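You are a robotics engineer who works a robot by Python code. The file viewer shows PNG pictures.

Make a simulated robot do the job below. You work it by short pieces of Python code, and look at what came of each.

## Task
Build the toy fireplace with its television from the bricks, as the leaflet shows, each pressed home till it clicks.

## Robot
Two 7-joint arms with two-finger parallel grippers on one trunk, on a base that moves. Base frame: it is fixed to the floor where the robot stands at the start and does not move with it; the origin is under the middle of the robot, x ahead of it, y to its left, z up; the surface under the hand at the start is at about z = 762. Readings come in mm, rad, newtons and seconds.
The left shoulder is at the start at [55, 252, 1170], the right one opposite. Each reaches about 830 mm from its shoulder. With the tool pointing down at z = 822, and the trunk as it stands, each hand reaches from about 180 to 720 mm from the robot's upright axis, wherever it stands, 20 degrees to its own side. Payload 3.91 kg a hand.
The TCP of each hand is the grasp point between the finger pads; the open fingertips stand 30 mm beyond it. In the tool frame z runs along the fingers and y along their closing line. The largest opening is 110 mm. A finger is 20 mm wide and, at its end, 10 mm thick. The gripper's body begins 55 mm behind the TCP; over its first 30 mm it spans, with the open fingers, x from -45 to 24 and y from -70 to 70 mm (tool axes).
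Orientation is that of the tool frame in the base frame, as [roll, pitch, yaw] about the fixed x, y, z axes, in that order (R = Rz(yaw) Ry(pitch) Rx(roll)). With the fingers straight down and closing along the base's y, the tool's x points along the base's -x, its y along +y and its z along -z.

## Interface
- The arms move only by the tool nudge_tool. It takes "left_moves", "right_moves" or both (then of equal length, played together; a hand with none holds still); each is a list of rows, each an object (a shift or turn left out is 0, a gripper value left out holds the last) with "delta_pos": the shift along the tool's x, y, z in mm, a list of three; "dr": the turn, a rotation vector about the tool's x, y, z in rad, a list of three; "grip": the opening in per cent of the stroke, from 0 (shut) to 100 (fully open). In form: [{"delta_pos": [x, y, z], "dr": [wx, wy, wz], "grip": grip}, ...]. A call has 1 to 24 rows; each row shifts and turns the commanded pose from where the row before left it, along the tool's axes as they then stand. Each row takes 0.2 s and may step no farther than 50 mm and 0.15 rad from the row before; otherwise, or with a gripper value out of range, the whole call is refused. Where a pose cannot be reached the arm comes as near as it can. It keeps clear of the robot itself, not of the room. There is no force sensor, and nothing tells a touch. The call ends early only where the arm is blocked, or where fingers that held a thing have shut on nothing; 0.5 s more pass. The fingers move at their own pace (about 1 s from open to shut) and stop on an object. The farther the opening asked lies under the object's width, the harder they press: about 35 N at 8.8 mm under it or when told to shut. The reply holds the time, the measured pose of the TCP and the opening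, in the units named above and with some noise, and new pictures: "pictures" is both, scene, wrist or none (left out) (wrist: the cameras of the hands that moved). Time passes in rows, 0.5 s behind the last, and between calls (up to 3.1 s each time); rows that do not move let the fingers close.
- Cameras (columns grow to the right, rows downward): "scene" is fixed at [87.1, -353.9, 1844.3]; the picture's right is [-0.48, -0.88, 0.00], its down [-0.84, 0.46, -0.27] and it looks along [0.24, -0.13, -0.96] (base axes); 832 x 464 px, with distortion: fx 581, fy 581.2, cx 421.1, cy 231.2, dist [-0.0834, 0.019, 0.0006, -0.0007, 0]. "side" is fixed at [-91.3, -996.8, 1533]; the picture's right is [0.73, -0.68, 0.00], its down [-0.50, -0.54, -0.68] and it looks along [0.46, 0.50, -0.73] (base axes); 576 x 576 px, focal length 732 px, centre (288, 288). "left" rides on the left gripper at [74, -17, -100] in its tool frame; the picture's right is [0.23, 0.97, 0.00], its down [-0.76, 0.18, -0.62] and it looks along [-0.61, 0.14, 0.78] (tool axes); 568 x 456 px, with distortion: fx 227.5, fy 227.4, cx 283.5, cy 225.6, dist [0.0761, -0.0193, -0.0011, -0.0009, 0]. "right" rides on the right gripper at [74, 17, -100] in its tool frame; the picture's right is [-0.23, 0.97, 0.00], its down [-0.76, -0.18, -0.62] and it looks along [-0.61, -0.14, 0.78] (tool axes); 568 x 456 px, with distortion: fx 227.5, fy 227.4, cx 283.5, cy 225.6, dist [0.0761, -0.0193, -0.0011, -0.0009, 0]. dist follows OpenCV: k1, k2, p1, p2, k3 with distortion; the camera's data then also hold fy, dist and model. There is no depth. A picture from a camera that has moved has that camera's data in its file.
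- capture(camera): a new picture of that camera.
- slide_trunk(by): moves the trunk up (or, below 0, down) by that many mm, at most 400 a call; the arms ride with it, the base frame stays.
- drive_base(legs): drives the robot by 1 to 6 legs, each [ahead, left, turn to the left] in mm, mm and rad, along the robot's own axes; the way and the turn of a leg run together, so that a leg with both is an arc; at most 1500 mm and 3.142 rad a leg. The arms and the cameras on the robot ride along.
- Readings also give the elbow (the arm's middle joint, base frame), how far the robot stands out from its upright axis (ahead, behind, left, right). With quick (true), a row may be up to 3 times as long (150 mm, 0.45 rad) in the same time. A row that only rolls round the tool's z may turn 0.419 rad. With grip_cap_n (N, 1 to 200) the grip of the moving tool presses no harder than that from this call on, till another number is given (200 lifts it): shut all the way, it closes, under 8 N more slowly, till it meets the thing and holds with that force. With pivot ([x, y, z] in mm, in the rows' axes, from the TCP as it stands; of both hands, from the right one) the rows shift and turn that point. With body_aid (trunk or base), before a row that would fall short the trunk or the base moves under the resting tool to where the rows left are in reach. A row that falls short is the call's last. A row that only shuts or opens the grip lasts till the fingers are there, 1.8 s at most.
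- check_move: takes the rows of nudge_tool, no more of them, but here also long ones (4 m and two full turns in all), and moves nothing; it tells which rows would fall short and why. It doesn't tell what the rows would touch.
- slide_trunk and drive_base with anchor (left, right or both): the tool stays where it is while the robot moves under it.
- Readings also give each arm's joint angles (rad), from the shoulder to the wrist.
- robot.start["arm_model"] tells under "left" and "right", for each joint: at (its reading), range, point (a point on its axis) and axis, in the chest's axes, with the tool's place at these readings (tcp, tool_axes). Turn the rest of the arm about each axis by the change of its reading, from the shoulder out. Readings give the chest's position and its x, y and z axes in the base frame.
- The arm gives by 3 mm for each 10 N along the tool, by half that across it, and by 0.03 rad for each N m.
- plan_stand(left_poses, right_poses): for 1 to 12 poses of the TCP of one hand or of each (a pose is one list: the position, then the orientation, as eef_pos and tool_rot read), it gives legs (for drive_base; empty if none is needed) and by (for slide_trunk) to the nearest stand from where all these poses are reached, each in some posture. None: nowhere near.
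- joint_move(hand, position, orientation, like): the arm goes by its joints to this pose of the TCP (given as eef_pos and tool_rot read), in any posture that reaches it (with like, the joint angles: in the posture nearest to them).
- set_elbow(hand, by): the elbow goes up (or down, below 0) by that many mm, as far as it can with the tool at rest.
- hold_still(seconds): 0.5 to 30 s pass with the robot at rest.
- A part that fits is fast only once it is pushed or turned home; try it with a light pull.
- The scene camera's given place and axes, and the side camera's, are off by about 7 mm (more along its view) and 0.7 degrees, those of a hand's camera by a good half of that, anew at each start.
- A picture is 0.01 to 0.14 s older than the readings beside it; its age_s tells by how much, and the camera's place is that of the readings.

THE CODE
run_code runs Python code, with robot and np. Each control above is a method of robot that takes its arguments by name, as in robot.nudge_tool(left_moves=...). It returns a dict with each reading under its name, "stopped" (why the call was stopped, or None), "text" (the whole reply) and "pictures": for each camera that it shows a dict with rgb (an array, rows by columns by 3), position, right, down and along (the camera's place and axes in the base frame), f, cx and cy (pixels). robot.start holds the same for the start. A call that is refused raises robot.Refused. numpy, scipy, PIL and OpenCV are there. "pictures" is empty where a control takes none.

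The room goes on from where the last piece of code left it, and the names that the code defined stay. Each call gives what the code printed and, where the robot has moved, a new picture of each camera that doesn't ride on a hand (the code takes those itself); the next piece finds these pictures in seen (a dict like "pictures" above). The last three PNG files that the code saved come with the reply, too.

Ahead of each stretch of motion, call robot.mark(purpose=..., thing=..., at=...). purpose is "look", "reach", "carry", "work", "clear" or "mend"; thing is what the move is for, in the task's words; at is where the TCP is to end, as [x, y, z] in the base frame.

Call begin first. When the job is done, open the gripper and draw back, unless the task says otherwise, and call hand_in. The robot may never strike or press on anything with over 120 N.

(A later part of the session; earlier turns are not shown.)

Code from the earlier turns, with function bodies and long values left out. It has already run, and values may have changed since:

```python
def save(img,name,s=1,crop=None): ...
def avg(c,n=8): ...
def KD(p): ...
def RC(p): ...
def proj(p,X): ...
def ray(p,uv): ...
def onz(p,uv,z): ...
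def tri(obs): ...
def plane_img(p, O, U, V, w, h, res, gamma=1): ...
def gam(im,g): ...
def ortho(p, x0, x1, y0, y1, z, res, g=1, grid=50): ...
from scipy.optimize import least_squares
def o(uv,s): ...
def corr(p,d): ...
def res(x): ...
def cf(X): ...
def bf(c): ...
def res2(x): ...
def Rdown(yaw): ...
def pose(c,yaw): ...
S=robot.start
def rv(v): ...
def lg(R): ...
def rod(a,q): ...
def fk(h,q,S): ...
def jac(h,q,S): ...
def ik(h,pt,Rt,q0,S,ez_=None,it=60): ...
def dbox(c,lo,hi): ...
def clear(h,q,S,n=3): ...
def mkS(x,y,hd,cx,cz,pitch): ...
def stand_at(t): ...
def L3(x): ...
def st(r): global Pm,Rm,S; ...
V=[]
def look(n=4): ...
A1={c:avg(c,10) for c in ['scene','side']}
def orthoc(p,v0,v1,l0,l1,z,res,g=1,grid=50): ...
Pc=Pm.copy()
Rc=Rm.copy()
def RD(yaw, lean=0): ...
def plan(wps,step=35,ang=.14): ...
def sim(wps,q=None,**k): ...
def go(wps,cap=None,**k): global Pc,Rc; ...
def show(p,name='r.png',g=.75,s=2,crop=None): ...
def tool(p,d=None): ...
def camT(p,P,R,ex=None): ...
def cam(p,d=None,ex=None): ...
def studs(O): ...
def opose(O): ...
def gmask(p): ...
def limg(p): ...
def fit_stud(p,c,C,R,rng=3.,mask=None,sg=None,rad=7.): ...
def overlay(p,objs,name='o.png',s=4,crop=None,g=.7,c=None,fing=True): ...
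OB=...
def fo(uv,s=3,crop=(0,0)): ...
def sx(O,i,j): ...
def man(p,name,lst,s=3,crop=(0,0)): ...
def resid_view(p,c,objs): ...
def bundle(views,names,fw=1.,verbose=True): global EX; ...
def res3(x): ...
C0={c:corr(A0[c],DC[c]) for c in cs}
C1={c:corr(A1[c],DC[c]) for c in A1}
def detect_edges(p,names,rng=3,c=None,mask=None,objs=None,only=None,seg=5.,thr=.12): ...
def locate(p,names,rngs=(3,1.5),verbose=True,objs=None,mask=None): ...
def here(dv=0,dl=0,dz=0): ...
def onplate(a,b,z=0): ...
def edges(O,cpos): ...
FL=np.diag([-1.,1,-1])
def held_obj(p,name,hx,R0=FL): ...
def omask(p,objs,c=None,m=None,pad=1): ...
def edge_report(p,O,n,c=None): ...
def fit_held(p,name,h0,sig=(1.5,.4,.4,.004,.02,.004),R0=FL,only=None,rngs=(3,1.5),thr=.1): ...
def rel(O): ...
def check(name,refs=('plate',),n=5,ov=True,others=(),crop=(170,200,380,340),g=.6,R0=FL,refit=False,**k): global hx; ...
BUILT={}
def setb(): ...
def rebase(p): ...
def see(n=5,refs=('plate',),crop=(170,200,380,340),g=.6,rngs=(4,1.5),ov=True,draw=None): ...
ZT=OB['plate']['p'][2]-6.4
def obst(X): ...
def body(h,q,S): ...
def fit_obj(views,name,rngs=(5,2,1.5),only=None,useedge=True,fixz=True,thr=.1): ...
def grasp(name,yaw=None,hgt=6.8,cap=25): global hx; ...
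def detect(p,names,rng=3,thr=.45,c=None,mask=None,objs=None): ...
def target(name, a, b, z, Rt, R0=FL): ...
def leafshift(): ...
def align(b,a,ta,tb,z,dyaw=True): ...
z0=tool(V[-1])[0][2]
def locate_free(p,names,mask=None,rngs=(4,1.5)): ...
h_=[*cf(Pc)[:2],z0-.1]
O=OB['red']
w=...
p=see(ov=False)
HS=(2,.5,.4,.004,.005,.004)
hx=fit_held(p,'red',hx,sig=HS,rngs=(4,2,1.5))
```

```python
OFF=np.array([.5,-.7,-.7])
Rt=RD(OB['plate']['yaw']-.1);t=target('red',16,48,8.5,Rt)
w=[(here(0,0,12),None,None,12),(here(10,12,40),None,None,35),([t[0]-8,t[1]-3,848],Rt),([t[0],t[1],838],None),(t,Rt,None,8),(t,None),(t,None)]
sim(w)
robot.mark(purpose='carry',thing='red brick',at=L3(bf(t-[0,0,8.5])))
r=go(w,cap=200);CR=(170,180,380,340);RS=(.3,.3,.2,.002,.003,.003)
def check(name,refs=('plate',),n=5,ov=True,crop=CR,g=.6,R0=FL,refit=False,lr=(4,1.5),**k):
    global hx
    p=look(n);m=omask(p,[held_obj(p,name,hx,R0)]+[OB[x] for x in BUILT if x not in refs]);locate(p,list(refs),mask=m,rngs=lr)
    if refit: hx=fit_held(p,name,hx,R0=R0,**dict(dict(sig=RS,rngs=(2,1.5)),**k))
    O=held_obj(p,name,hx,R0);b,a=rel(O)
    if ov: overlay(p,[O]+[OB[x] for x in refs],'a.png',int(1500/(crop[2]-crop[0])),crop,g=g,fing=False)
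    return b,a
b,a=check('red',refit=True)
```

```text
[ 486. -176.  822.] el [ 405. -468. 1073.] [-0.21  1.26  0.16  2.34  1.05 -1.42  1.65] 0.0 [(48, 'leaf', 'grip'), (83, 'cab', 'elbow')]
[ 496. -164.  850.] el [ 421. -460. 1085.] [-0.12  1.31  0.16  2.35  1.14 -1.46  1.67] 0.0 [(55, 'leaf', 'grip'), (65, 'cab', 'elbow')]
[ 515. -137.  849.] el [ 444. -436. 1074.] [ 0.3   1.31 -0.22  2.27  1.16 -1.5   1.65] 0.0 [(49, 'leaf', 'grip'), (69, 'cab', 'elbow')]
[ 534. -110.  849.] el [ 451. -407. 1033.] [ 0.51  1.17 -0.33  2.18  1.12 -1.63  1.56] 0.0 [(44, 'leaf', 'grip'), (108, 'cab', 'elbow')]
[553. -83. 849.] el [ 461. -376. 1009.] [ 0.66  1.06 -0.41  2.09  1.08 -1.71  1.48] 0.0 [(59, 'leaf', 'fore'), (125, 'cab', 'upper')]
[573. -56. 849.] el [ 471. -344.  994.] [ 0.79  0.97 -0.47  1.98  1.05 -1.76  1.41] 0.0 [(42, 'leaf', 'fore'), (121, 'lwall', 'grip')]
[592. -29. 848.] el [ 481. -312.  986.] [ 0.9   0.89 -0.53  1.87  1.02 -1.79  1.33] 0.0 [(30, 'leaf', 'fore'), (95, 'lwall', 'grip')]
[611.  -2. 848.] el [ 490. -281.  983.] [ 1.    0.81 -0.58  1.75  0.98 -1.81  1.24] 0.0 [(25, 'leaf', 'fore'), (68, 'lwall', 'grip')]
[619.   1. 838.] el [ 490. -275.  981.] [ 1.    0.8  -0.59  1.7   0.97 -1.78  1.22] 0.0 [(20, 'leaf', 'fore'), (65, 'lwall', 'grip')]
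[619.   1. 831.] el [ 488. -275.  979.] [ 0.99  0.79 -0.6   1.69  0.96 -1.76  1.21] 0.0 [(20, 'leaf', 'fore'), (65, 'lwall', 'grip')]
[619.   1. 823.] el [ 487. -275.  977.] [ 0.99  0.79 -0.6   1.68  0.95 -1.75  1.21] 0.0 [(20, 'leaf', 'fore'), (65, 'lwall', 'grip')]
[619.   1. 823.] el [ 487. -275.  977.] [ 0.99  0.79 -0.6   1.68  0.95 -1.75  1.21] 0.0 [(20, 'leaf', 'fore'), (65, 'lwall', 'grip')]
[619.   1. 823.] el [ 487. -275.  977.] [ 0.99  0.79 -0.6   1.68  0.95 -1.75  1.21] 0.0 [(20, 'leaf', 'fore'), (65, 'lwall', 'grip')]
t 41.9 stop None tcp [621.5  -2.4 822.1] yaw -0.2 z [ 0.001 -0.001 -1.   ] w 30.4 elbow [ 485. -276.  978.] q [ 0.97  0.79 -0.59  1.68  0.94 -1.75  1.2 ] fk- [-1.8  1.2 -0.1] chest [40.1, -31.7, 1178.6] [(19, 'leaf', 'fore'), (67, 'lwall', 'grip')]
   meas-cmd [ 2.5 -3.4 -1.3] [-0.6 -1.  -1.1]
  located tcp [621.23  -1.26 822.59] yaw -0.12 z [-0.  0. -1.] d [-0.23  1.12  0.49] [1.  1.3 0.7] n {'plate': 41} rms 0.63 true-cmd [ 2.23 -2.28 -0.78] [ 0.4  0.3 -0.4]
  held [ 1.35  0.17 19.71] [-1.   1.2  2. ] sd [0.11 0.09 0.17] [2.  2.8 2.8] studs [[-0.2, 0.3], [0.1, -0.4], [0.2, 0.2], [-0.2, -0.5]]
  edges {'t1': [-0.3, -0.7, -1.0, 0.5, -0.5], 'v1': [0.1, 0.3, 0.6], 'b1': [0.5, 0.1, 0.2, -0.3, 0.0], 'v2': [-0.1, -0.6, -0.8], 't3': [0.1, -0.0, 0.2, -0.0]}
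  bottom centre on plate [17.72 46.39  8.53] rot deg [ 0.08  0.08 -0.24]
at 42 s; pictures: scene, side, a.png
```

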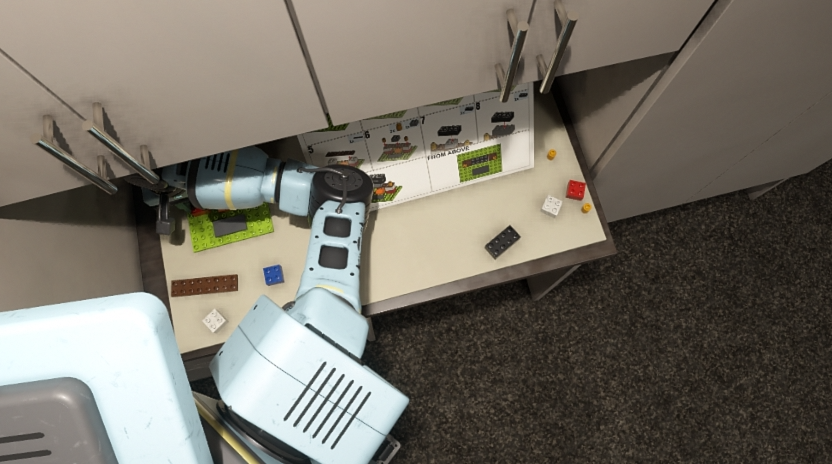

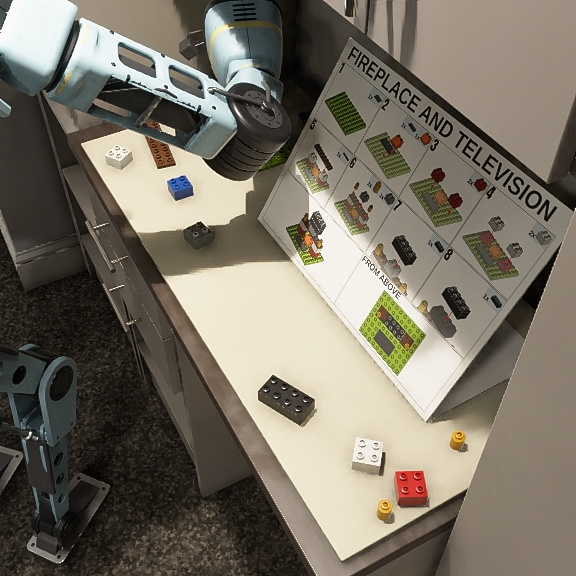

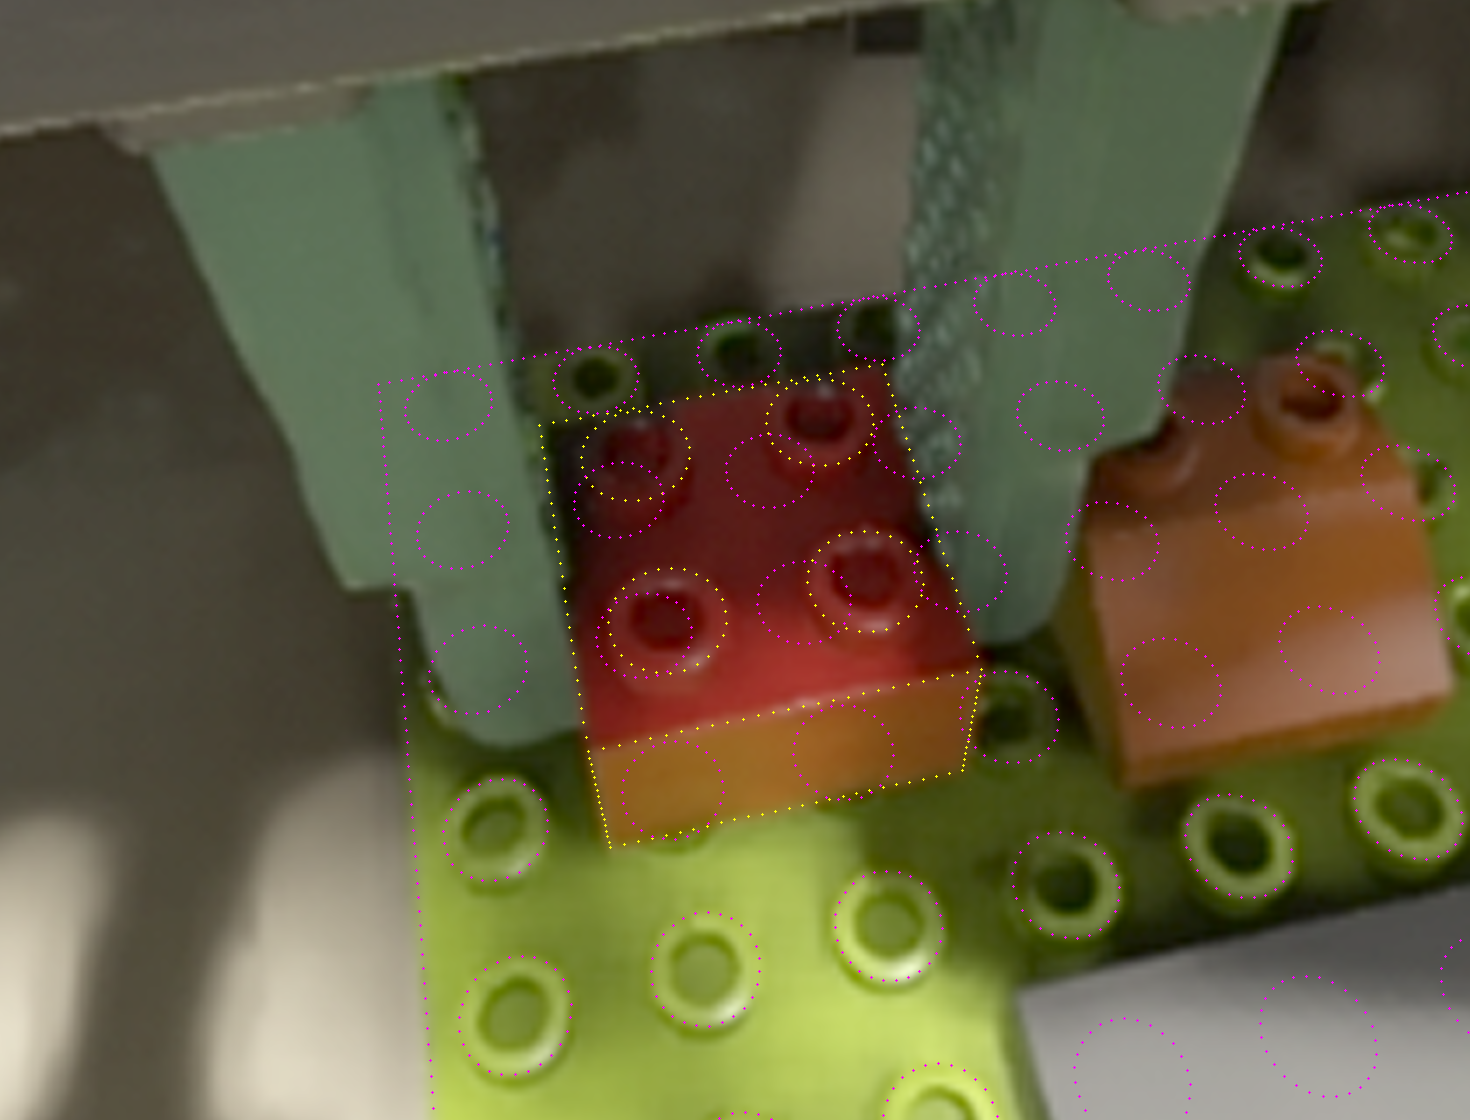

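```python
def seat(name,b,a,ta,tb,tz,depth=13,tol=.6,label=None,refs=('plate',),R0=FL,crop=CR):
    for i in range(3):
        if i==0 or max(abs(b[0]-ta),abs(b[1]-tb))>1.0:
            go([align(b,a,ta,tb,tz+6)]);b,a=check(name,refs,ov=False,R0=R0)
        else: break
    w=align(b,a,ta,tb,tz+5.3);go([w,(w[0]+[0,0,-2.8],None)]);b,a=check(name,refs,ov=False,R0=R0)
    if not(max(abs(b[0]-ta),abs(b[1]-tb))<1.0 and b[2]<tz+4.1):
        print('NOT STARTED');overlay(V[-1],[held_obj(V[-1],name,hx,R0),OB['plate']],'a.png',7,crop);return b,a,False
    robot.mark(purpose='work',thing=label or name,at=L3(bf(here(0,0,-2.5))))
    go([(here(0,0,-depth),None,None,4)]);b,a=check(name,refs,R0=R0,crop=crop)
    return b,a,True
b,a,ok=seat('red',b,a,16,48,0,depth=14,label='red brick')
h2=fit_held(V[-1],'red',hx,sig=(.3,.3,2,.01,.02,.003),rngs=(2,1.5));rel(held_obj(V[-1],'red',h2))
```

```text
t 42.7 stop None tcp [617.8   1.7 821.2] yaw 0.3 z [-0.001 -0.002 -1.   ] w 30.4 elbow [ 487. -273.  976.] q [ 0.97  0.78 -0.59  1.68  0.94 -1.75  1.2 ] fk- [-0.5  0.6  0. ] chest [40.1, -31.7, 1178.6] [(22, 'leaf', 'fore'), (64, 'lwall', 'grip')]
   meas-cmd [ 0.5 -0.9  0.4] [-1.6  1.   2.7]
  located tcp [618.93   1.84 821.61] yaw 0.38 z [-0.001  0.002 -1.   ] d [1.11 0.15 0.41] [ 3.5 -0.2  1.4] n {'plate': 37} rms 0.66 true-cmd [ 1.65 -0.78  0.77] [1.9 0.8 4.2]
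  bottom centre on plate [15.4  49.54  7.55] rot deg [0.16 0.11 0.26]
t 43.3 stop None tcp [618.8  -1.3 820.3] yaw -0.3 z [-0.    -0.002 -1.   ] w 30.4 elbow [ 486. -279.  972.] q [ 0.97  0.78 -0.59  1.68  0.94 -1.74  1.2 ] fk- [-1.2  2.4 -0.7] chest [40.1, -31.7, 1178.6] [(21, 'leaf', 'fore'), (65, 'lwall', 'grip')]
   meas-cmd [ 0.9 -2.3  1. ] [-1.6  0.  -3.7]
  located tcp [619.28   0.19 820.04] yaw 0.19 z [-0.002  0.002 -1.   ] d [ 0.45  1.45 -0.26] [3.1 2.2 9.1] n {'plate': 36} rms 0.67 true-cmd [ 1.4  -0.89  0.75] [1.5 2.2 5.4]
  bottom centre on plate [15.7  47.88  5.98] rot deg [0.14 0.19 0.07]
t 43.8 stop None tcp [620.3   1.3 817.3] yaw -0.3 z [-0.    -0.002 -1.   ] w 30.4 elbow [ 484. -275.  972.] q [ 0.97  0.78 -0.59  1.67  0.93 -1.74  1.2 ] fk- [-2.2  0.6  0.4] chest [39.9, -31.6, 1178.7] [(21, 'leaf', 'fore'), (64, 'lwall', 'grip')]
   meas-cmd [2.1 0.1 1.5] [-1.6  0.  -2.4]
  located tcp [619.72   0.77 818.08] yaw -0.13 z [-0.003  0.    -1.   ] d [-0.57 -0.49  0.78] [1.6 2.9 3.5] n {'plate': 41} rms 0.66 true-cmd [ 1.53 -0.43  2.27] [0.  2.9 1.1]
  bottom centre on plate [16.11 48.41  4.02] rot deg [ 0.06  0.23 -0.25]
t 44.8 stop None tcp [619.6   0.2 813.7] yaw -0.3 z [ 0.002  0.001 -1.   ] w 30.4 elbow [ 485. -274.  973.] q [ 0.96  0.78 -0.59  1.66  0.92 -1.73  1.19] fk- [-1.3 -0.  -0.1] chest [37.6, -33.3, 1178.4] [(19, 'leaf', 'fore'), (66, 'lwall', 'grip')]
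   meas-cmd [ 1.4 -1.  11.9] [ 0.6 -2.  -2.4]
  located tcp [619.48   0.44 814.25] yaw -0.16 z [ 0.001  0.003 -1.   ] d [-0.14  0.27  0.55] [2.8 1.3 3.1] n {'plate': 37} rms 0.61 true-cmd [ 1.29 -0.76 12.44] [ 3.4 -0.7  0.6]
  bottom centre on plate [16.01 48.21  0.19] rot deg [ 0.25  0.03 -0.27]
  held [ 1.38  0.14 19.73] [7.2 1.8 1.2] sd [0.19 0.09 0.38] [7.2 7.3 2.8] studs [[-0.3, 0.1], [-0.1, -0.4], [0.2, 0.2], [0.4, -0.4]]
  edges {'t1': [-0.7, -1.0, 0.5, 0.4, -0.4], 'v1': [0.5, 0.5, -0.0], 'b1': [-0.1, -0.2, -0.2, -0.1, -0.4], 'v2': [-0.3, -0.2, -0.6], 't3': [-1.4, 1.0, 0.3, -1.4, -0.6]}
  bottom centre on plate [15.97 48.02  0.16] rot deg [-0.22  0.06 -0.23]
at 45 s; pictures: scene, side, a.png
```

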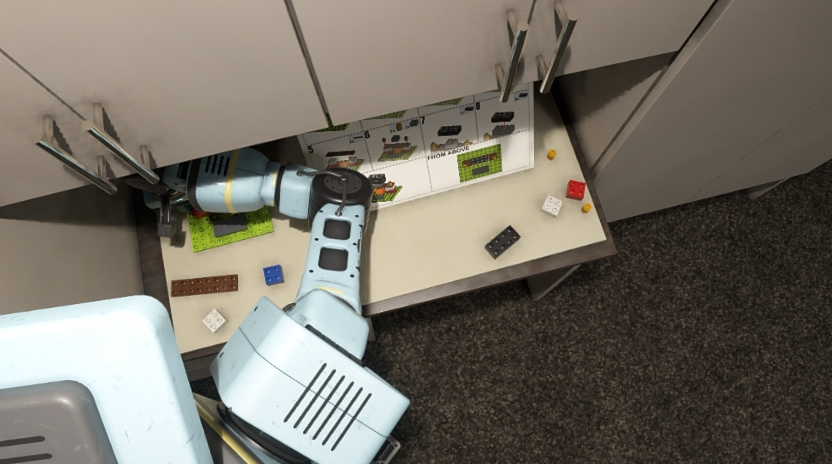

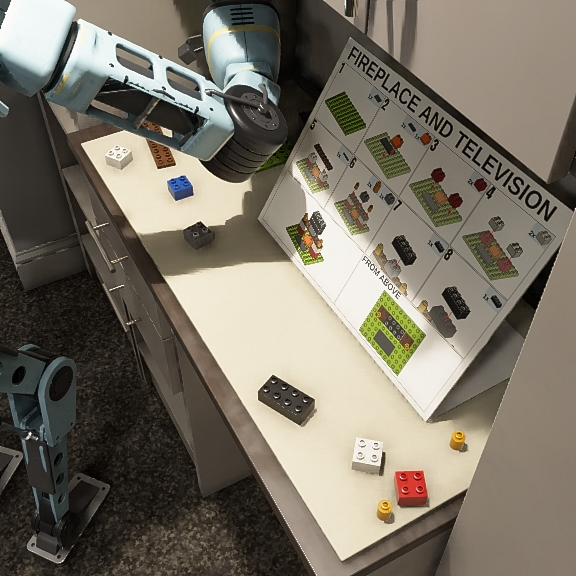

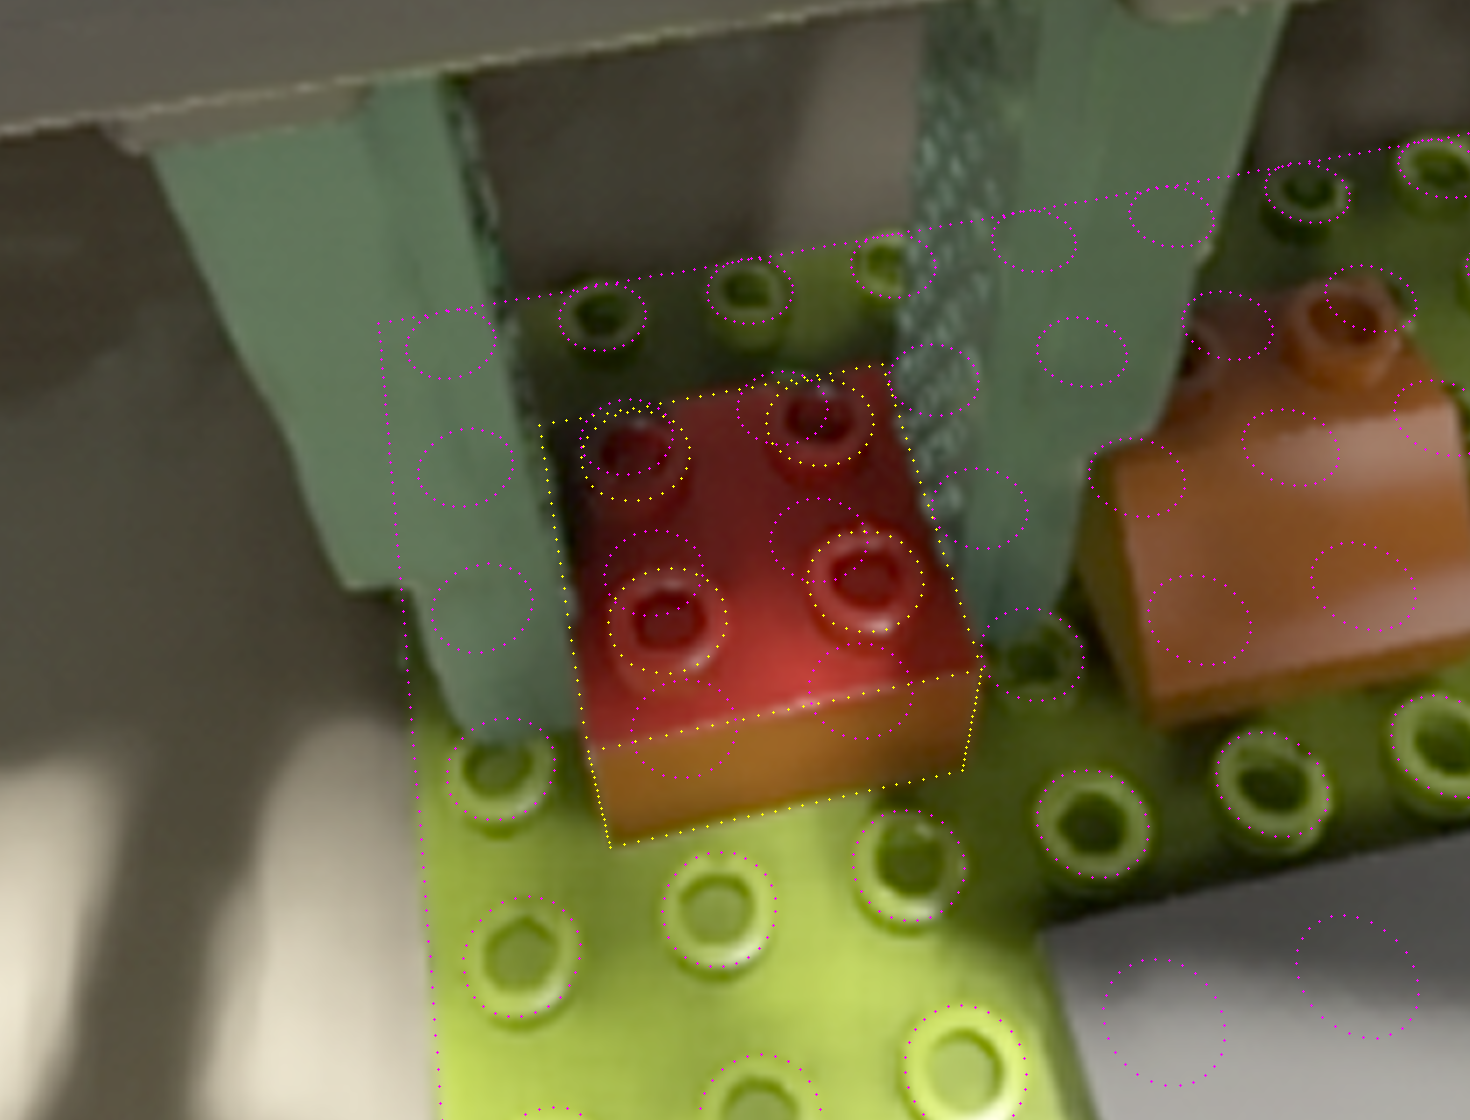

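```python
BUILT['red']=(16,48,19.2);setb()
def vplane(p,uvs):
    d=cf(ray(p,uvs))[:,:2];d/=np.linalg.norm(d,axis=1)[:,None];return cf(p['position'])[:2],d
p1,d1=vplane(C0['scene'],o([(1464,0),(1190,358),(1436,0),(1180,340)],2));p2,d2=vplane(C0['side'],o([(1436,520),(1090,1436)],2.5))
for a_ in d1:
    for b_ in d2: print(p1+a_*np.linalg.solve(np.c_[a_,-b_],p2-p1)[0])
save(orthoc(C1['side'],340,600,-790,-490,791.7,.25,.8,25),'a.png')
save(orthoc(C1['scene'],340,600,-790,-490,791.7,.25,.8,25),'b.png')
save(gam(A1['scene']['rgb'],.7),'c.png',5,(500,0,780,280))
```

```text
[ 480.016 -769.74 ]
[ 481.83  -772.313]
[ 478.877 -770.472]
[ 480.678 -773.04 ]
[ 490.611 -762.935]
[ 492.545 -765.548]
[ 494.668 -760.329]
[ 496.649 -762.958]
at 45 s; pictures: a.png, b.png, c.png
```

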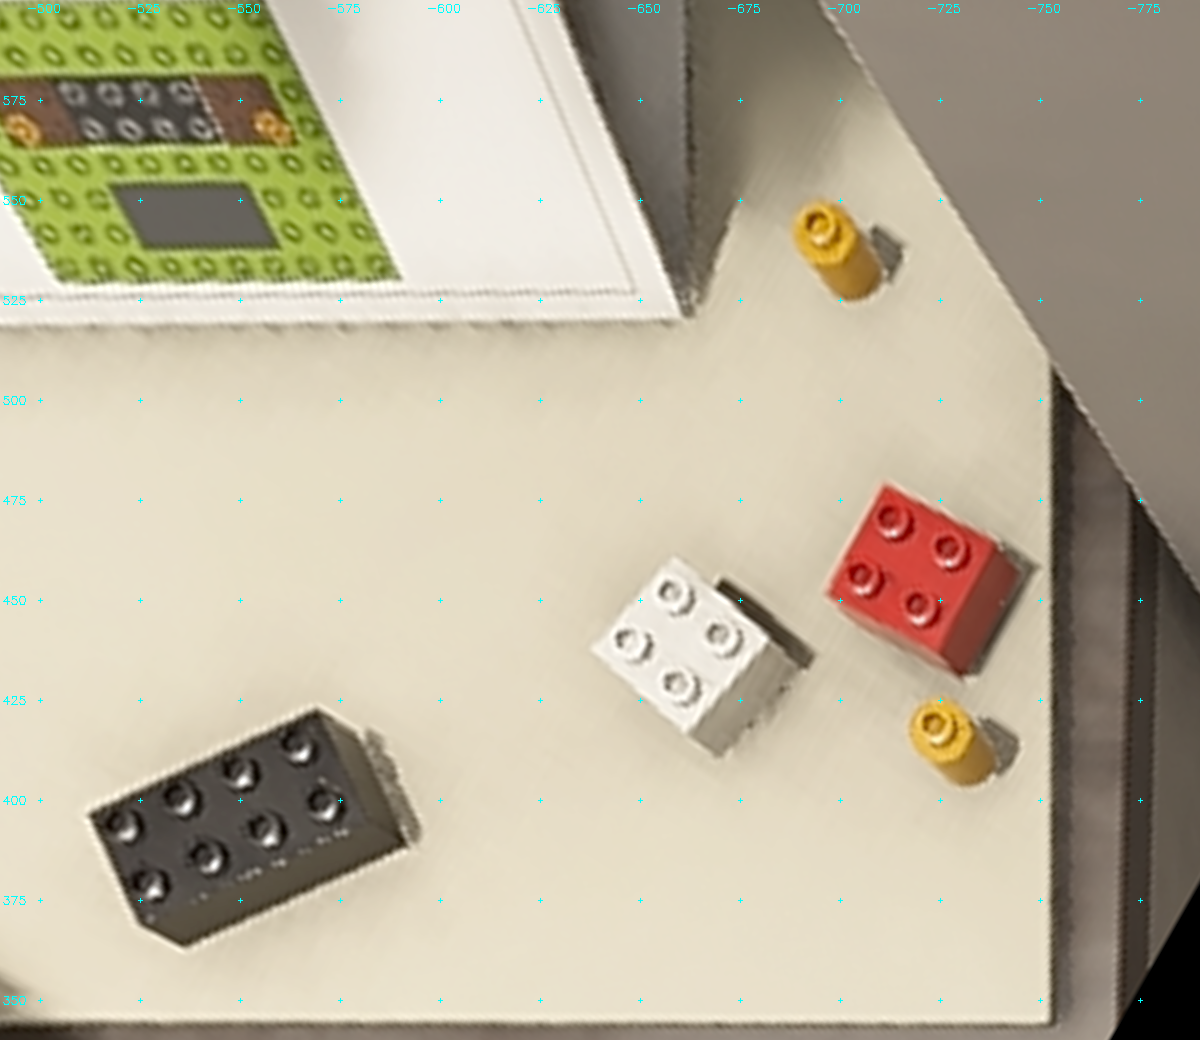

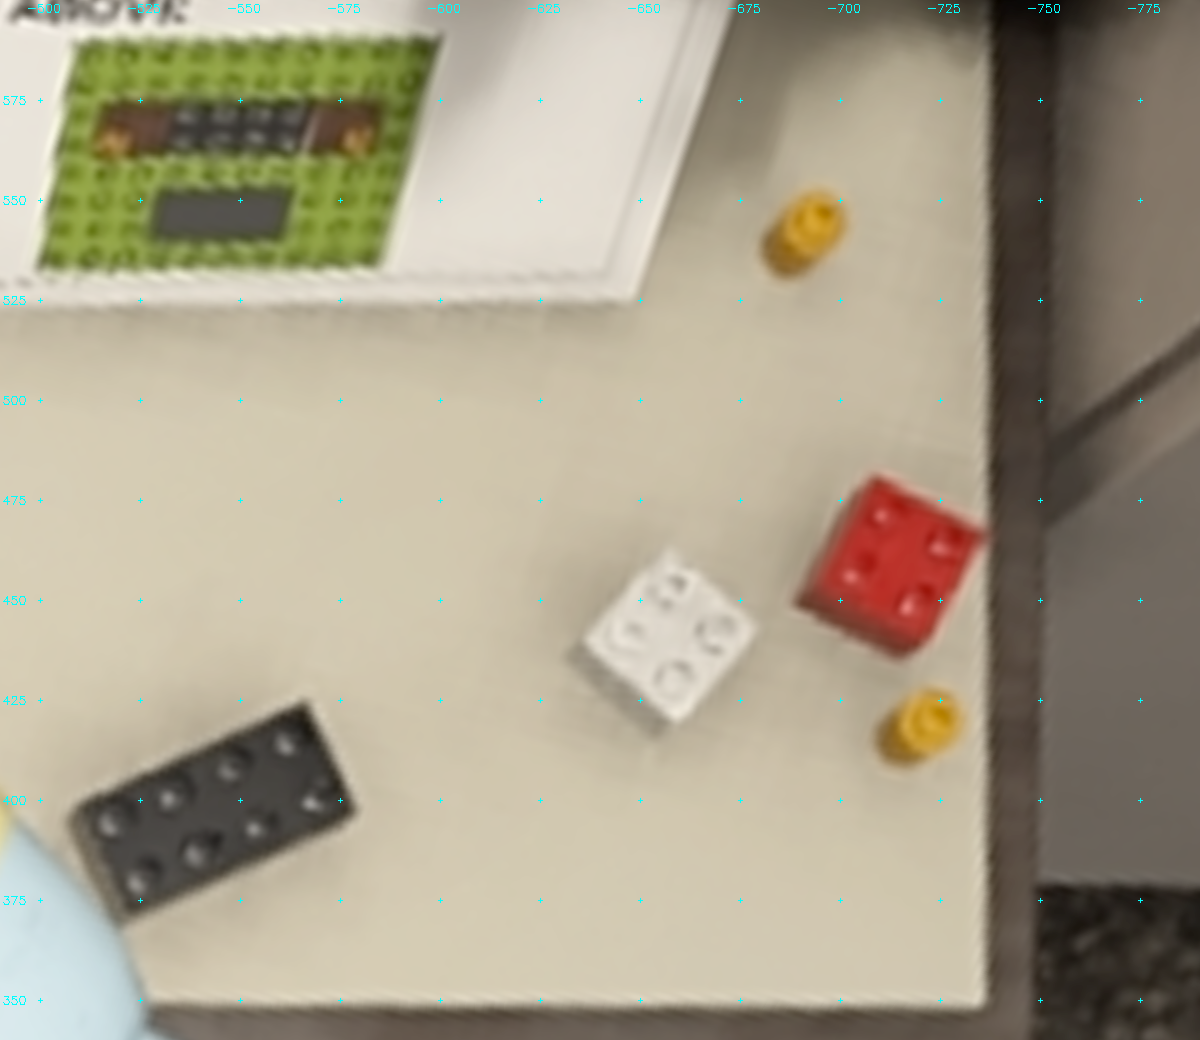

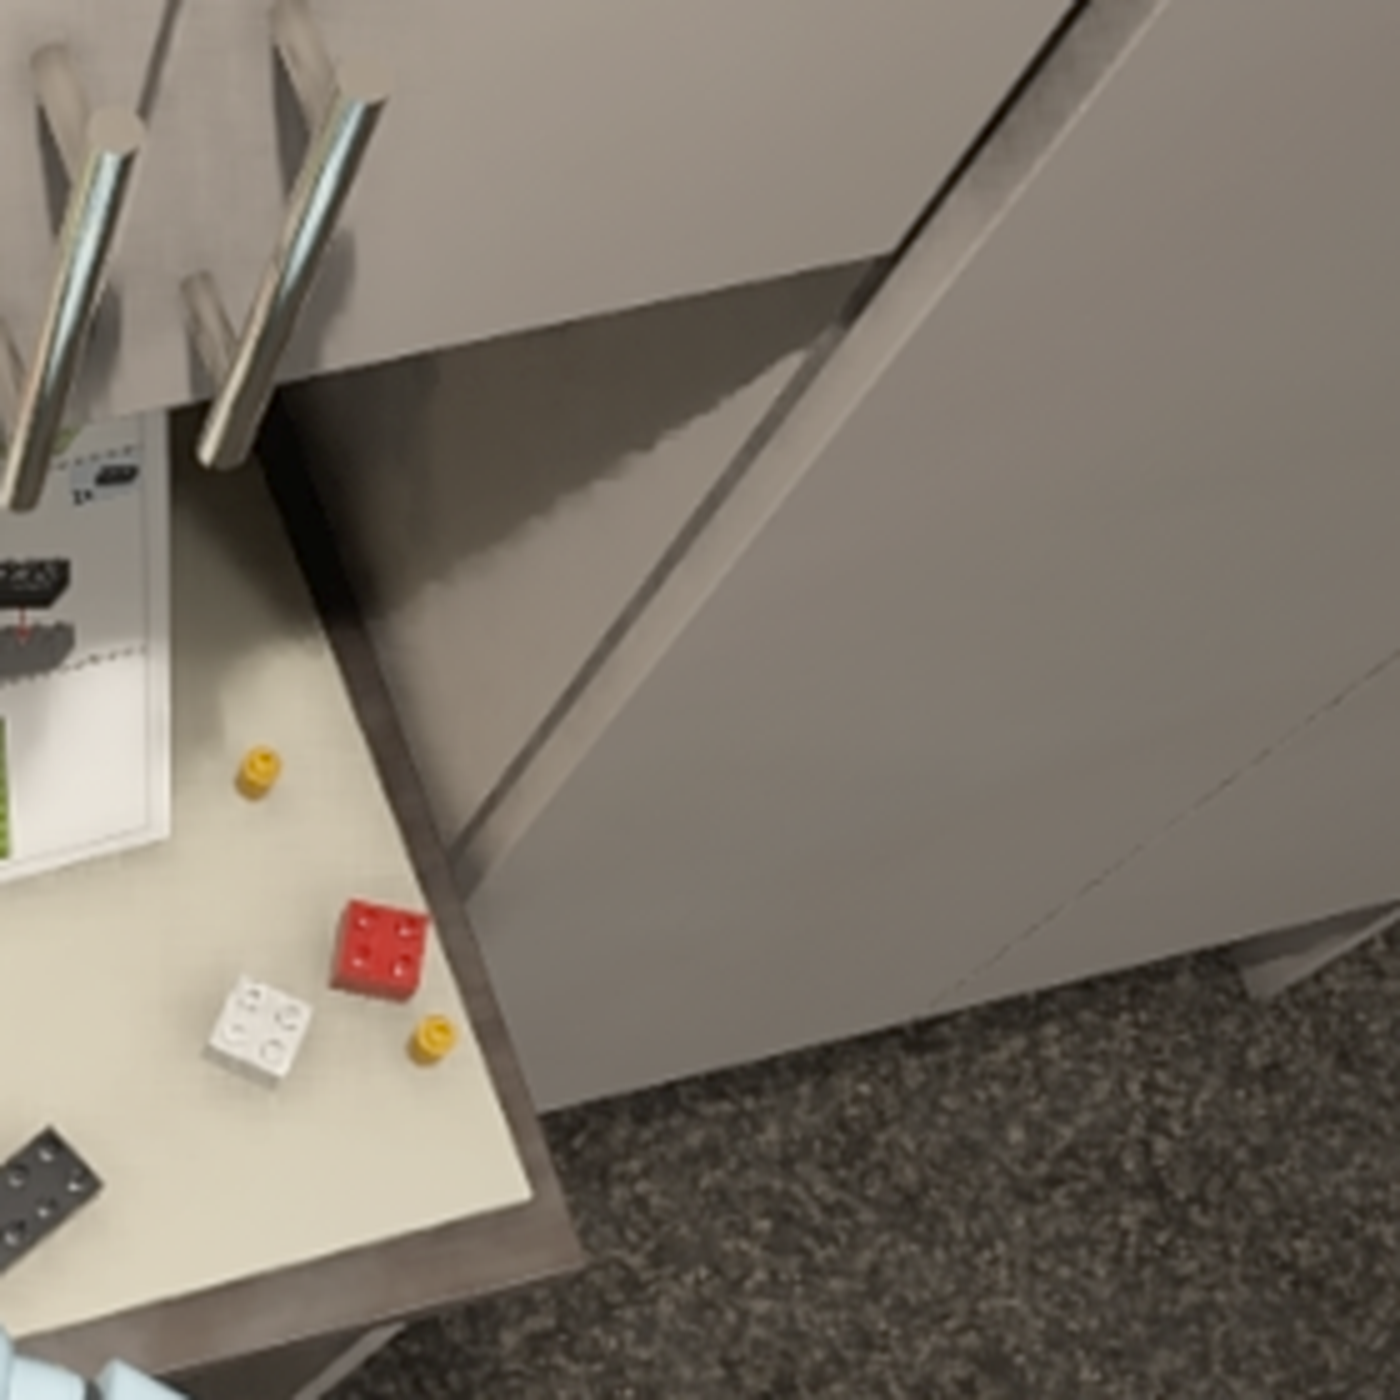

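```python
def obst(X):
    c=cf(X);n=np.array([-261,0,148.5]);n/=np.linalg.norm(n)
    return {'cab':dbox(c,[475,-770,1220],[900,600,2200]),'hd1':dbox(c,[435,-115,1245],[480,-45,1480]),'hd2':dbox(c,[435,-552,1245],[480,-485,1480]),
       'lwall':dbox(c,[360,137,0],[900,600,2200]),'rcab':dbox(c,[477,-1600,0],[900,-765,2200]),'back':798-c[...,0],
       'leaf':np.maximum(dbox(c,[525,-655,760],[800,-231,1038]),(c-[527,0,775])@n)}
OB['red2']=dict(n=(2,2),h=19.2,p=np.array([459.5,-716,ZT+19.2]),yaw=-27.)
OB['white2']=dict(n=(2,2),h=19.2,p=np.array([441,-658.5,ZT+19.2]),yaw=-42.)
OB['black']=dict(n=(2,4),h=19.2,p=np.array([396.5,-545,ZT+19.2]),yaw=25.)
OB['y1']=dict(n=(1,1),h=19.2,p=np.array([544.5,-694.5,ZT+19.2]),yaw=0.,kind='round')
OB['y2']=dict(n=(1,1),h=19.2,p=np.array([419.5,-723.7,ZT+19.2]),yaw=0.,kind='round')
OB['white'].update(p=np.array([394,13,ZT+19.2]))
zr=tool(V[-1])[0][2]-1.0
h_=[*cf(Pc)[:2],zr]
w0=[(h_,None,None,6),(h_,None,37),([*h_[:2],zr+30],None,None,16)]
w=[([590,-30,858],None,46),([500,-190,858],RD(-8,3)),([470,-400,858],RD(-18,8)),([452,-690,850],RD(-27,12)),([457,-713,840],None)]
sim(w0+w+[([460,-716,809],None)],step=45)
print(robot.check_move(right_moves=plan(w0[-1:]+w,step=45)[0])['text'])
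```

```text
[618.   1. 808.] el [ 480. -273.  971.] [ 0.96  0.77 -0.6   1.65  0.92 -1.72  1.18] 0.0 [(21, 'leaf', 'fore'), (65, 'lwall', 'grip')]
[618.   1. 813.] el [ 481. -274.  972.] [ 0.97  0.77 -0.6   1.66  0.92 -1.73  1.19] 0.0 [(21, 'leaf', 'fore'), (65, 'lwall', 'grip')]
[618.   1. 813.] el [ 481. -274.  972.] [ 0.97  0.77 -0.6   1.66  0.92 -1.73  1.19] 0.0 [(21, 'leaf', 'fore'), (65, 'lwall', 'grip')]
[618.   1. 828.] el [ 484. -274.  977.] [ 0.98  0.78 -0.58  1.68  0.94 -1.76  1.2 ] 0.0 [(21, 'leaf', 'fore'), (65, 'lwall', 'grip')]
[618.   1. 843.] el [ 487. -273.  981.] [ 1.    0.79 -0.57  1.7   0.96 -1.8   1.21] 0.0 [(22, 'leaf', 'fore'), (65, 'lwall', 'grip')]
[590. -30. 858.] el [ 479. -312.  988.] [ 0.9   0.89 -0.51  1.88  1.02 -1.82  1.28] 0.0 [(32, 'leaf', 'fore'), (96, 'lwall', 'grip')]
[572. -62. 858.] el [ 468. -349.  999.] [ 0.77  0.98 -0.45  2.    1.06 -1.78  1.35] 0.0 [(48, 'leaf', 'fore'), (120, 'cab', 'wrist')]
[554. -94. 858.] el [ 457. -386. 1019.] [ 0.62  1.1  -0.37  2.11  1.09 -1.7   1.4 ] 0.0 [(64, 'leaf', 'grip'), (120, 'cab', 'wrist')]
[ 536. -126.  858.] el [ 446. -422. 1055.] [ 0.42  1.24 -0.26  2.21  1.13 -1.58  1.47] 0.0 [(31, 'leaf', 'grip'), (87, 'cab', 'elbow')]
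[ 518. -158.  858.] el [ 450. -446. 1139.] [ 0.    1.51 -0.02  2.3   1.19 -1.3   1.59] 0.0 [(4, 'cab', 'elbow'), (32, 'hd2', 'elbow')]
[ 500. -190.  858.] el [ 389. -478. 1079.] [-0.35  1.23  0.43  2.37  1.09 -1.5   1.47] 0.0 [(56, 'leaf', 'grip'), (84, 'cab', 'elbow')]
[ 494. -232.  858.] el [ 330. -499. 1057.] [-0.5   1.04  0.63  2.4   1.04 -1.57  1.32] 0.0 [(57, 'leaf', 'grip'), (116, 'cab', 'fore')]
[ 488. -274.  858.] el [ 279. -511. 1051.] [-0.61  0.89  0.78  2.41  1.01 -1.57  1.19] 0.0 [(57, 'leaf', 'grip'), (120, 'cab', 'wrist')]
[ 482. -316.  858.] el [ 233. -517. 1052.] [-0.7   0.76  0.9   2.39  1.01 -1.55  1.06] 0.0 [(61, 'leaf', 'grip'), (121, 'cab', 'wrist')]
[ 476. -358.  858.] el [ 194. -518. 1058.] [-0.76  0.65  0.99  2.35  1.02 -1.51  0.94] 0.0 [(66, 'leaf', 'grip'), (122, 'cab', 'wrist')]
[ 470. -400.  858.] el [ 163. -516. 1064.] [-0.81  0.56  1.07  2.3   1.05 -1.46  0.82] 0.0 [(71, 'leaf', 'grip'), (124, 'cab', 'wrist')]
[ 467. -441.  857.] el [ 144. -514. 1070.] [-0.84  0.51  1.13  2.21  1.08 -1.41  0.71] 0.0 [(72, 'leaf', 'grip'), (126, 'cab', 'wrist')]
[ 465. -483.  856.] el [ 132. -512. 1075.] [-0.86  0.48  1.17  2.12  1.12 -1.37  0.59] 0.0 [(73, 'leaf', 'grip'), (128, 'cab', 'wrist')]
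[ 462. -524.  855.] el [ 126. -511. 1079.] [-0.87  0.46  1.21  2.01  1.16 -1.33  0.48] 0.0 [(75, 'leaf', 'grip'), (131, 'cab', 'wrist')]
[ 460. -566.  853.] el [ 125. -512. 1081.] [-0.88  0.46  1.24  1.88  1.2  -1.3   0.38] 0.0 [(76, 'leaf', 'grip'), (122, 'rcab', 'grip')]
[ 457. -607.  852.] el [ 129. -513. 1082.] [-0.88  0.47  1.27  1.75  1.24 -1.27  0.27] 0.0 [(77, 'leaf', 'grip'), (82, 'rcab', 'grip')]
[ 455. -649.  851.] el [ 138. -516. 1082.] [-0.87  0.5   1.29  1.59  1.28 -1.25  0.16] 0.0 [(45, 'rcab', 'grip'), (79, 'leaf', 'grip')]
[ 452. -690.  850.] el [ 153. -519. 1082.] [-0.86  0.54  1.32  1.42  1.32 -1.23  0.04] 0.0 [(27, 'rcab', 'grip'), (80, 'leaf', 'grip')]
[ 457. -713.  840.] el [ 172. -521. 1078.] [-0.83  0.59  1.3   1.28  1.33 -1.22 -0.04] 0.0 [(9, 'rcab', 'grip'), (71, 'leaf', 'grip')]
[ 460. -716.  809.] el [ 183. -518. 1063.] [-0.77  0.62  1.24  1.2   1.31 -1.17 -0.08] 0.0 [(4, 'rcab', 'grip'), (53, 'leaf', 'grip')]
every row is in reach
at 45 s; pictures: scene, side
```

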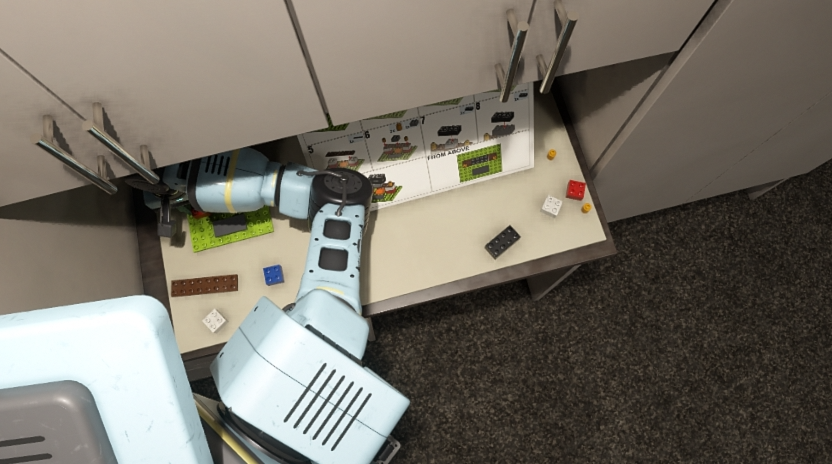

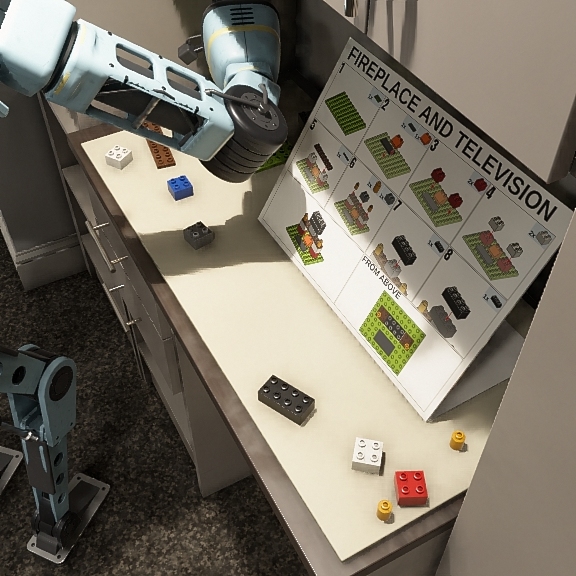

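```python
def sim(wps,q=None,sub=4,every=1,**k):
    rows,poses=plan(wps,**k);q=np.array(S['right_joint angles']) if q is None else q;P0,R0=Pc,Rc;worst={}
    for n_,(P,R) in enumerate(poses):
        for s_ in range(1,sub+1): q,e=ik('right',P0+(P-P0)*s_/sub,R0@rv(lg(R0.T@R)*s_/sub),q,S)
        P0,R0=P,R;cl=clear('right',q,S,4)
        for c__ in cl: worst[c__[1:]]=min(worst.get(c__[1:],999),c__[0])
        if n_%every==0 or n_==len(poses)-1: print(cf(P).round(),'el',cf(fk('right',q,S)[2][3]).round(),q.round(2),round(e,1),cl[:2])
    print('rows',len(rows),sorted((v,k) for k,v in worst.items())[:4])
    return q
w=[([570,-20,845],None,46),([485,-130,842],RD(-8,0)),([470,-260,842],RD(-12,3)),([465,-400,845],RD(-18,9)),([452,-690,845],RD(-27,16)),([457,-713,838],None)]
q=sim(w0+w+[([460,-716,809],None)],step=45)
```

```text
[618.   1. 808.] el [ 480. -273.  971.] [ 0.96  0.77 -0.6   1.65  0.92 -1.72  1.18] 0.0 [(21, 'leaf', 'fore'), (65, 'lwall', 'grip')]
[618.   1. 813.] el [ 481. -274.  972.] [ 0.97  0.77 -0.6   1.66  0.92 -1.73  1.19] 0.0 [(21, 'leaf', 'fore'), (65, 'lwall', 'grip')]
[618.   1. 813.] el [ 481. -274.  972.] [ 0.97  0.77 -0.6   1.66  0.92 -1.73  1.19] 0.0 [(21, 'leaf', 'fore'), (65, 'lwall', 'grip')]
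[618.   1. 828.] el [ 484. -274.  977.] [ 0.98  0.78 -0.58  1.68  0.94 -1.76  1.2 ] 0.0 [(21, 'leaf', 'fore'), (65, 'lwall', 'grip')]
[618.   1. 843.] el [ 487. -273.  981.] [ 1.    0.79 -0.57  1.7   0.96 -1.8   1.21] 0.0 [(22, 'leaf', 'fore'), (65, 'lwall', 'grip')]
[594.  -9. 844.] el [ 481. -291.  979.] [ 0.94  0.82 -0.56  1.81  0.98 -1.81  1.27] 0.0 [(29, 'leaf', 'fore'), (76, 'lwall', 'grip')]
[570. -20. 845.] el [ 474. -308.  978.] [ 0.87  0.86 -0.54  1.92  0.99 -1.81  1.33] 0.0 [(40, 'leaf', 'fore'), (86, 'lwall', 'grip')]
[549. -47. 844.] el [ 464. -340.  985.] [ 0.76  0.94 -0.48  2.03  1.02 -1.78  1.41] 0.0 [(54, 'leaf', 'fore'), (113, 'lwall', 'grip')]
[528. -75. 844.] el [ 453. -372.  999.] [ 0.64  1.02 -0.42  2.14  1.04 -1.73  1.48] 0.0 [(72, 'leaf', 'fore'), (134, 'cab', 'upper')]
[ 506. -102.  843.] el [ 443. -404. 1021.] [ 0.48  1.12 -0.35  2.24  1.07 -1.66  1.55] 0.0 [(54, 'leaf', 'grip'), (121, 'cab', 'elbow')]
[ 485. -130.  842.] el [ 435. -434. 1056.] [ 0.29  1.25 -0.25  2.33  1.09 -1.54  1.64] 0.0 [(62, 'leaf', 'grip'), (88, 'cab', 'elbow')]
[ 480. -173.  842.] el [ 421. -466. 1112.] [-0.35  1.38  0.28  2.39  1.1  -1.35  1.64] 0.0 [(41, 'cab', 'elbow'), (55, 'hd2', 'elbow')]
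[ 475. -217.  842.] el [ 350. -497. 1074.] [-0.54  1.12  0.55  2.42  1.03 -1.48  1.45] 0.0 [(63, 'leaf', 'grip'), (110, 'hd2', 'elbow')]
[ 470. -260.  842.] el [ 292. -514. 1068.] [-0.68  0.95  0.71  2.42  1.   -1.49  1.29] 0.0 [(62, 'leaf', 'grip'), (131, 'cab', 'fore')]
[ 469. -295.  843.] el [ 252. -521. 1070.] [-0.76  0.84  0.82  2.41  0.99 -1.47  1.18] 0.0 [(64, 'leaf', 'grip'), (136, 'cab', 'wrist')]
[ 467. -330.  844.] el [ 217. -525. 1075.] [-0.82  0.74  0.9   2.39  0.99 -1.43  1.07] 0.0 [(66, 'leaf', 'grip'), (137, 'cab', 'wrist')]
[ 466. -365.  844.] el [ 188. -525. 1082.] [-0.87  0.66  0.97  2.35  1.   -1.38  0.97] 0.0 [(68, 'leaf', 'grip'), (138, 'cab', 'wrist')]
[ 465. -400.  845.] el [ 163. -523. 1088.] [-0.9   0.59  1.02  2.3   1.02 -1.33  0.88] 0.0 [(70, 'leaf', 'grip'), (139, 'cab', 'wrist')]
[ 463. -441.  845.] el [ 144. -520. 1095.] [-0.94  0.53  1.08  2.22  1.06 -1.27  0.76] 0.0 [(72, 'leaf', 'grip'), (140, 'cab', 'wrist')]
[ 461. -483.  845.] el [ 131. -518. 1100.] [-0.96  0.49  1.12  2.13  1.11 -1.22  0.65] 0.0 [(73, 'leaf', 'grip'), (142, 'cab', 'wrist')]
[ 459. -524.  845.] el [ 123. -517. 1104.] [-0.97  0.47  1.15  2.02  1.16 -1.18  0.53] 0.0 [(75, 'leaf', 'grip'), (144, 'cab', 'wrist')]
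[ 458. -566.  845.] el [ 121. -516. 1105.] [-0.97  0.46  1.18  1.9   1.21 -1.14  0.42] 0.0 [(77, 'leaf', 'grip'), (123, 'rcab', 'grip')]
[ 456. -607.  845.] el [ 123. -517. 1104.] [-0.97  0.47  1.21  1.77  1.26 -1.11  0.31] 0.0 [(79, 'leaf', 'grip'), (84, 'rcab', 'grip')]
[ 454. -649.  845.] el [ 130. -518. 1102.] [-0.95  0.49  1.23  1.62  1.31 -1.09  0.19] 0.0 [(48, 'rcab', 'grip'), (80, 'leaf', 'grip')]
[ 452. -690.  845.] el [ 142. -521. 1098.] [-0.93  0.52  1.26  1.46  1.37 -1.08  0.07] 0.0 [(31, 'rcab', 'grip'), (82, 'leaf', 'grip')]
[ 457. -713.  838.] el [ 160. -523. 1092.] [-0.9   0.57  1.25  1.32  1.4  -1.07 -0.02] 0.0 [(13, 'rcab', 'grip'), (74, 'leaf', 'grip')]
[ 460. -716.  809.] el [ 171. -521. 1076.] [-0.84  0.59  1.19  1.25  1.38 -1.03 -0.05] 0.0 [(9, 'rcab', 'grip'), (57, 'leaf', 'grip')]
rows 27 [(9, ('rcab', 'grip')), (21, ('leaf', 'fore')), (41, ('cab', 'elbow')), (54, ('leaf', 'grip'))]
at 45 s; pictures: none, as the robot has not moved
```

```python
robot.mark(purpose='clear',thing='red brick',at=L3(bf([*h_[:2],zr+30])))
r=go(w0[:2]);p=see(3,draw=['red','orange'],crop=CR,ov=False)
robot.mark(purpose='reach',thing='second red brick',at=L3(bf([460,-716,809])))
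w=[([*h_[:2],zr+30],None,None,16),([570,-20,845],None,46),([485,-130,842],RD(-8,0)),([470,-260,842],RD(-12,3)),([465,-390,845],RD(-18,9)),([450,-685,845],RD(-27,16)),([455,-710,839],None)]
r=go(w,step=45);p=look(5)
for n in ['red2','white2']: fit_obj([p],n,rngs=(7,3,1.5))
overlay(p,[OB[x] for x in ['red2','white2','y1','y2','black']],'a.png',3,(50,100,568,456));leafshift()
```

```text
t 45.7 stop None tcp [619.7   2.1 813.9] yaw -0.3 z [ 0.002  0.001 -1.   ] w 37.6 elbow [ 483. -274.  970.] q [ 0.96  0.78 -0.59  1.67  0.92 -1.73  1.2 ] fk- [-0.3 -0.3 -1. ] chest [40.5, -32.4, 1177.8] [(21, 'leaf', 'fore'), (65, 'lwall', 'grip')]
   meas-cmd [1.5 0.9 0.7] [ 0.6 -2.  -2.4]
  located tcp [619.76   1.52 812.89] yaw -0.17 z [ 0.001  0.002 -1.   ] d [ 0.09 -0.61 -1.01] [1.6 1.5 2.9] n {'plate': 40} rms 0.62 true-cmd [ 1.57  0.33 -0.36] [ 2.2 -0.5  0.5]
t 49.3 stop stopped in row 10 (right hand): the arm was blocked; the commanded pose is now the measured one tcp [ 473.9 -160.8  824.9] yaw -9.4 z [ 0.014  0.007 -1.   ] w 46.3 elbow [ 455. -444. 1146.] q [ 0.03  1.55 -0.23  2.38  1.08 -1.17  1.78] fk- [ 0.8 -0.3  0.8] chest [41.0, -32.6, 1176.6] [(-2, 'cab', 'elbow'), (28, 'hd2', 'elbow')]
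   meas-cmd [ 18.9 549.2 -14.1] [ 92.7 250.9 306. ]
time_s: 49.3
left_eef_pos: [288.8, 54.1, 1115.5]
left_tool_rot: [-3.14, 0.0, -2.673]
left_gripper_width: 110.2
left_joint angles: [2.442, 0.141, -1.522, 1.991, -1.11, 1.487, -1.299]
left_elbow: [202.6, 353.0, 1317.3]
right_eef_pos: [423.8, -266.2, 824.9]
right_tool_rot: [3.132, 0.013, 2.743]
right_gripper_width: 46.3
right_joint angles: [0.033, 1.55, -0.229, 2.381, 1.077, -1.173, 1.778]
right_elbow: [339.6, -537.5, 1145.7]
right joints allow a turn about the tool's z of: [1.745, -5.934]
trunk travel left (down, up): [-429.0, 85.0]
robot x, y, heading: [9.5, -45.8, 0.469]
stands out: [428.0, 280.0, 331.0, 653.0]
chest position: [41.0, -32.6, 1176.6]
chest axes: [[0.8178, 0.4136, -0.4001], [-0.4513, 0.8924, -0.0001], [0.357, 0.1806, 0.9165]]
stopped in row 10 (right hand): the arm was blocked; the commanded pose is now the measured one
  red2 [ 459.5  -716.    787.96] -27.0 rms 0.00 4 [0]
  white2 [ 441.   -658.5   787.96] -42.0 rms 0.00 4 [0]
  leaflet shift [(0, 0, 0.854), (0, 0, 0.999), (0, 0, 0.825)]
at 49 s; pictures: scene, side, a.png
```

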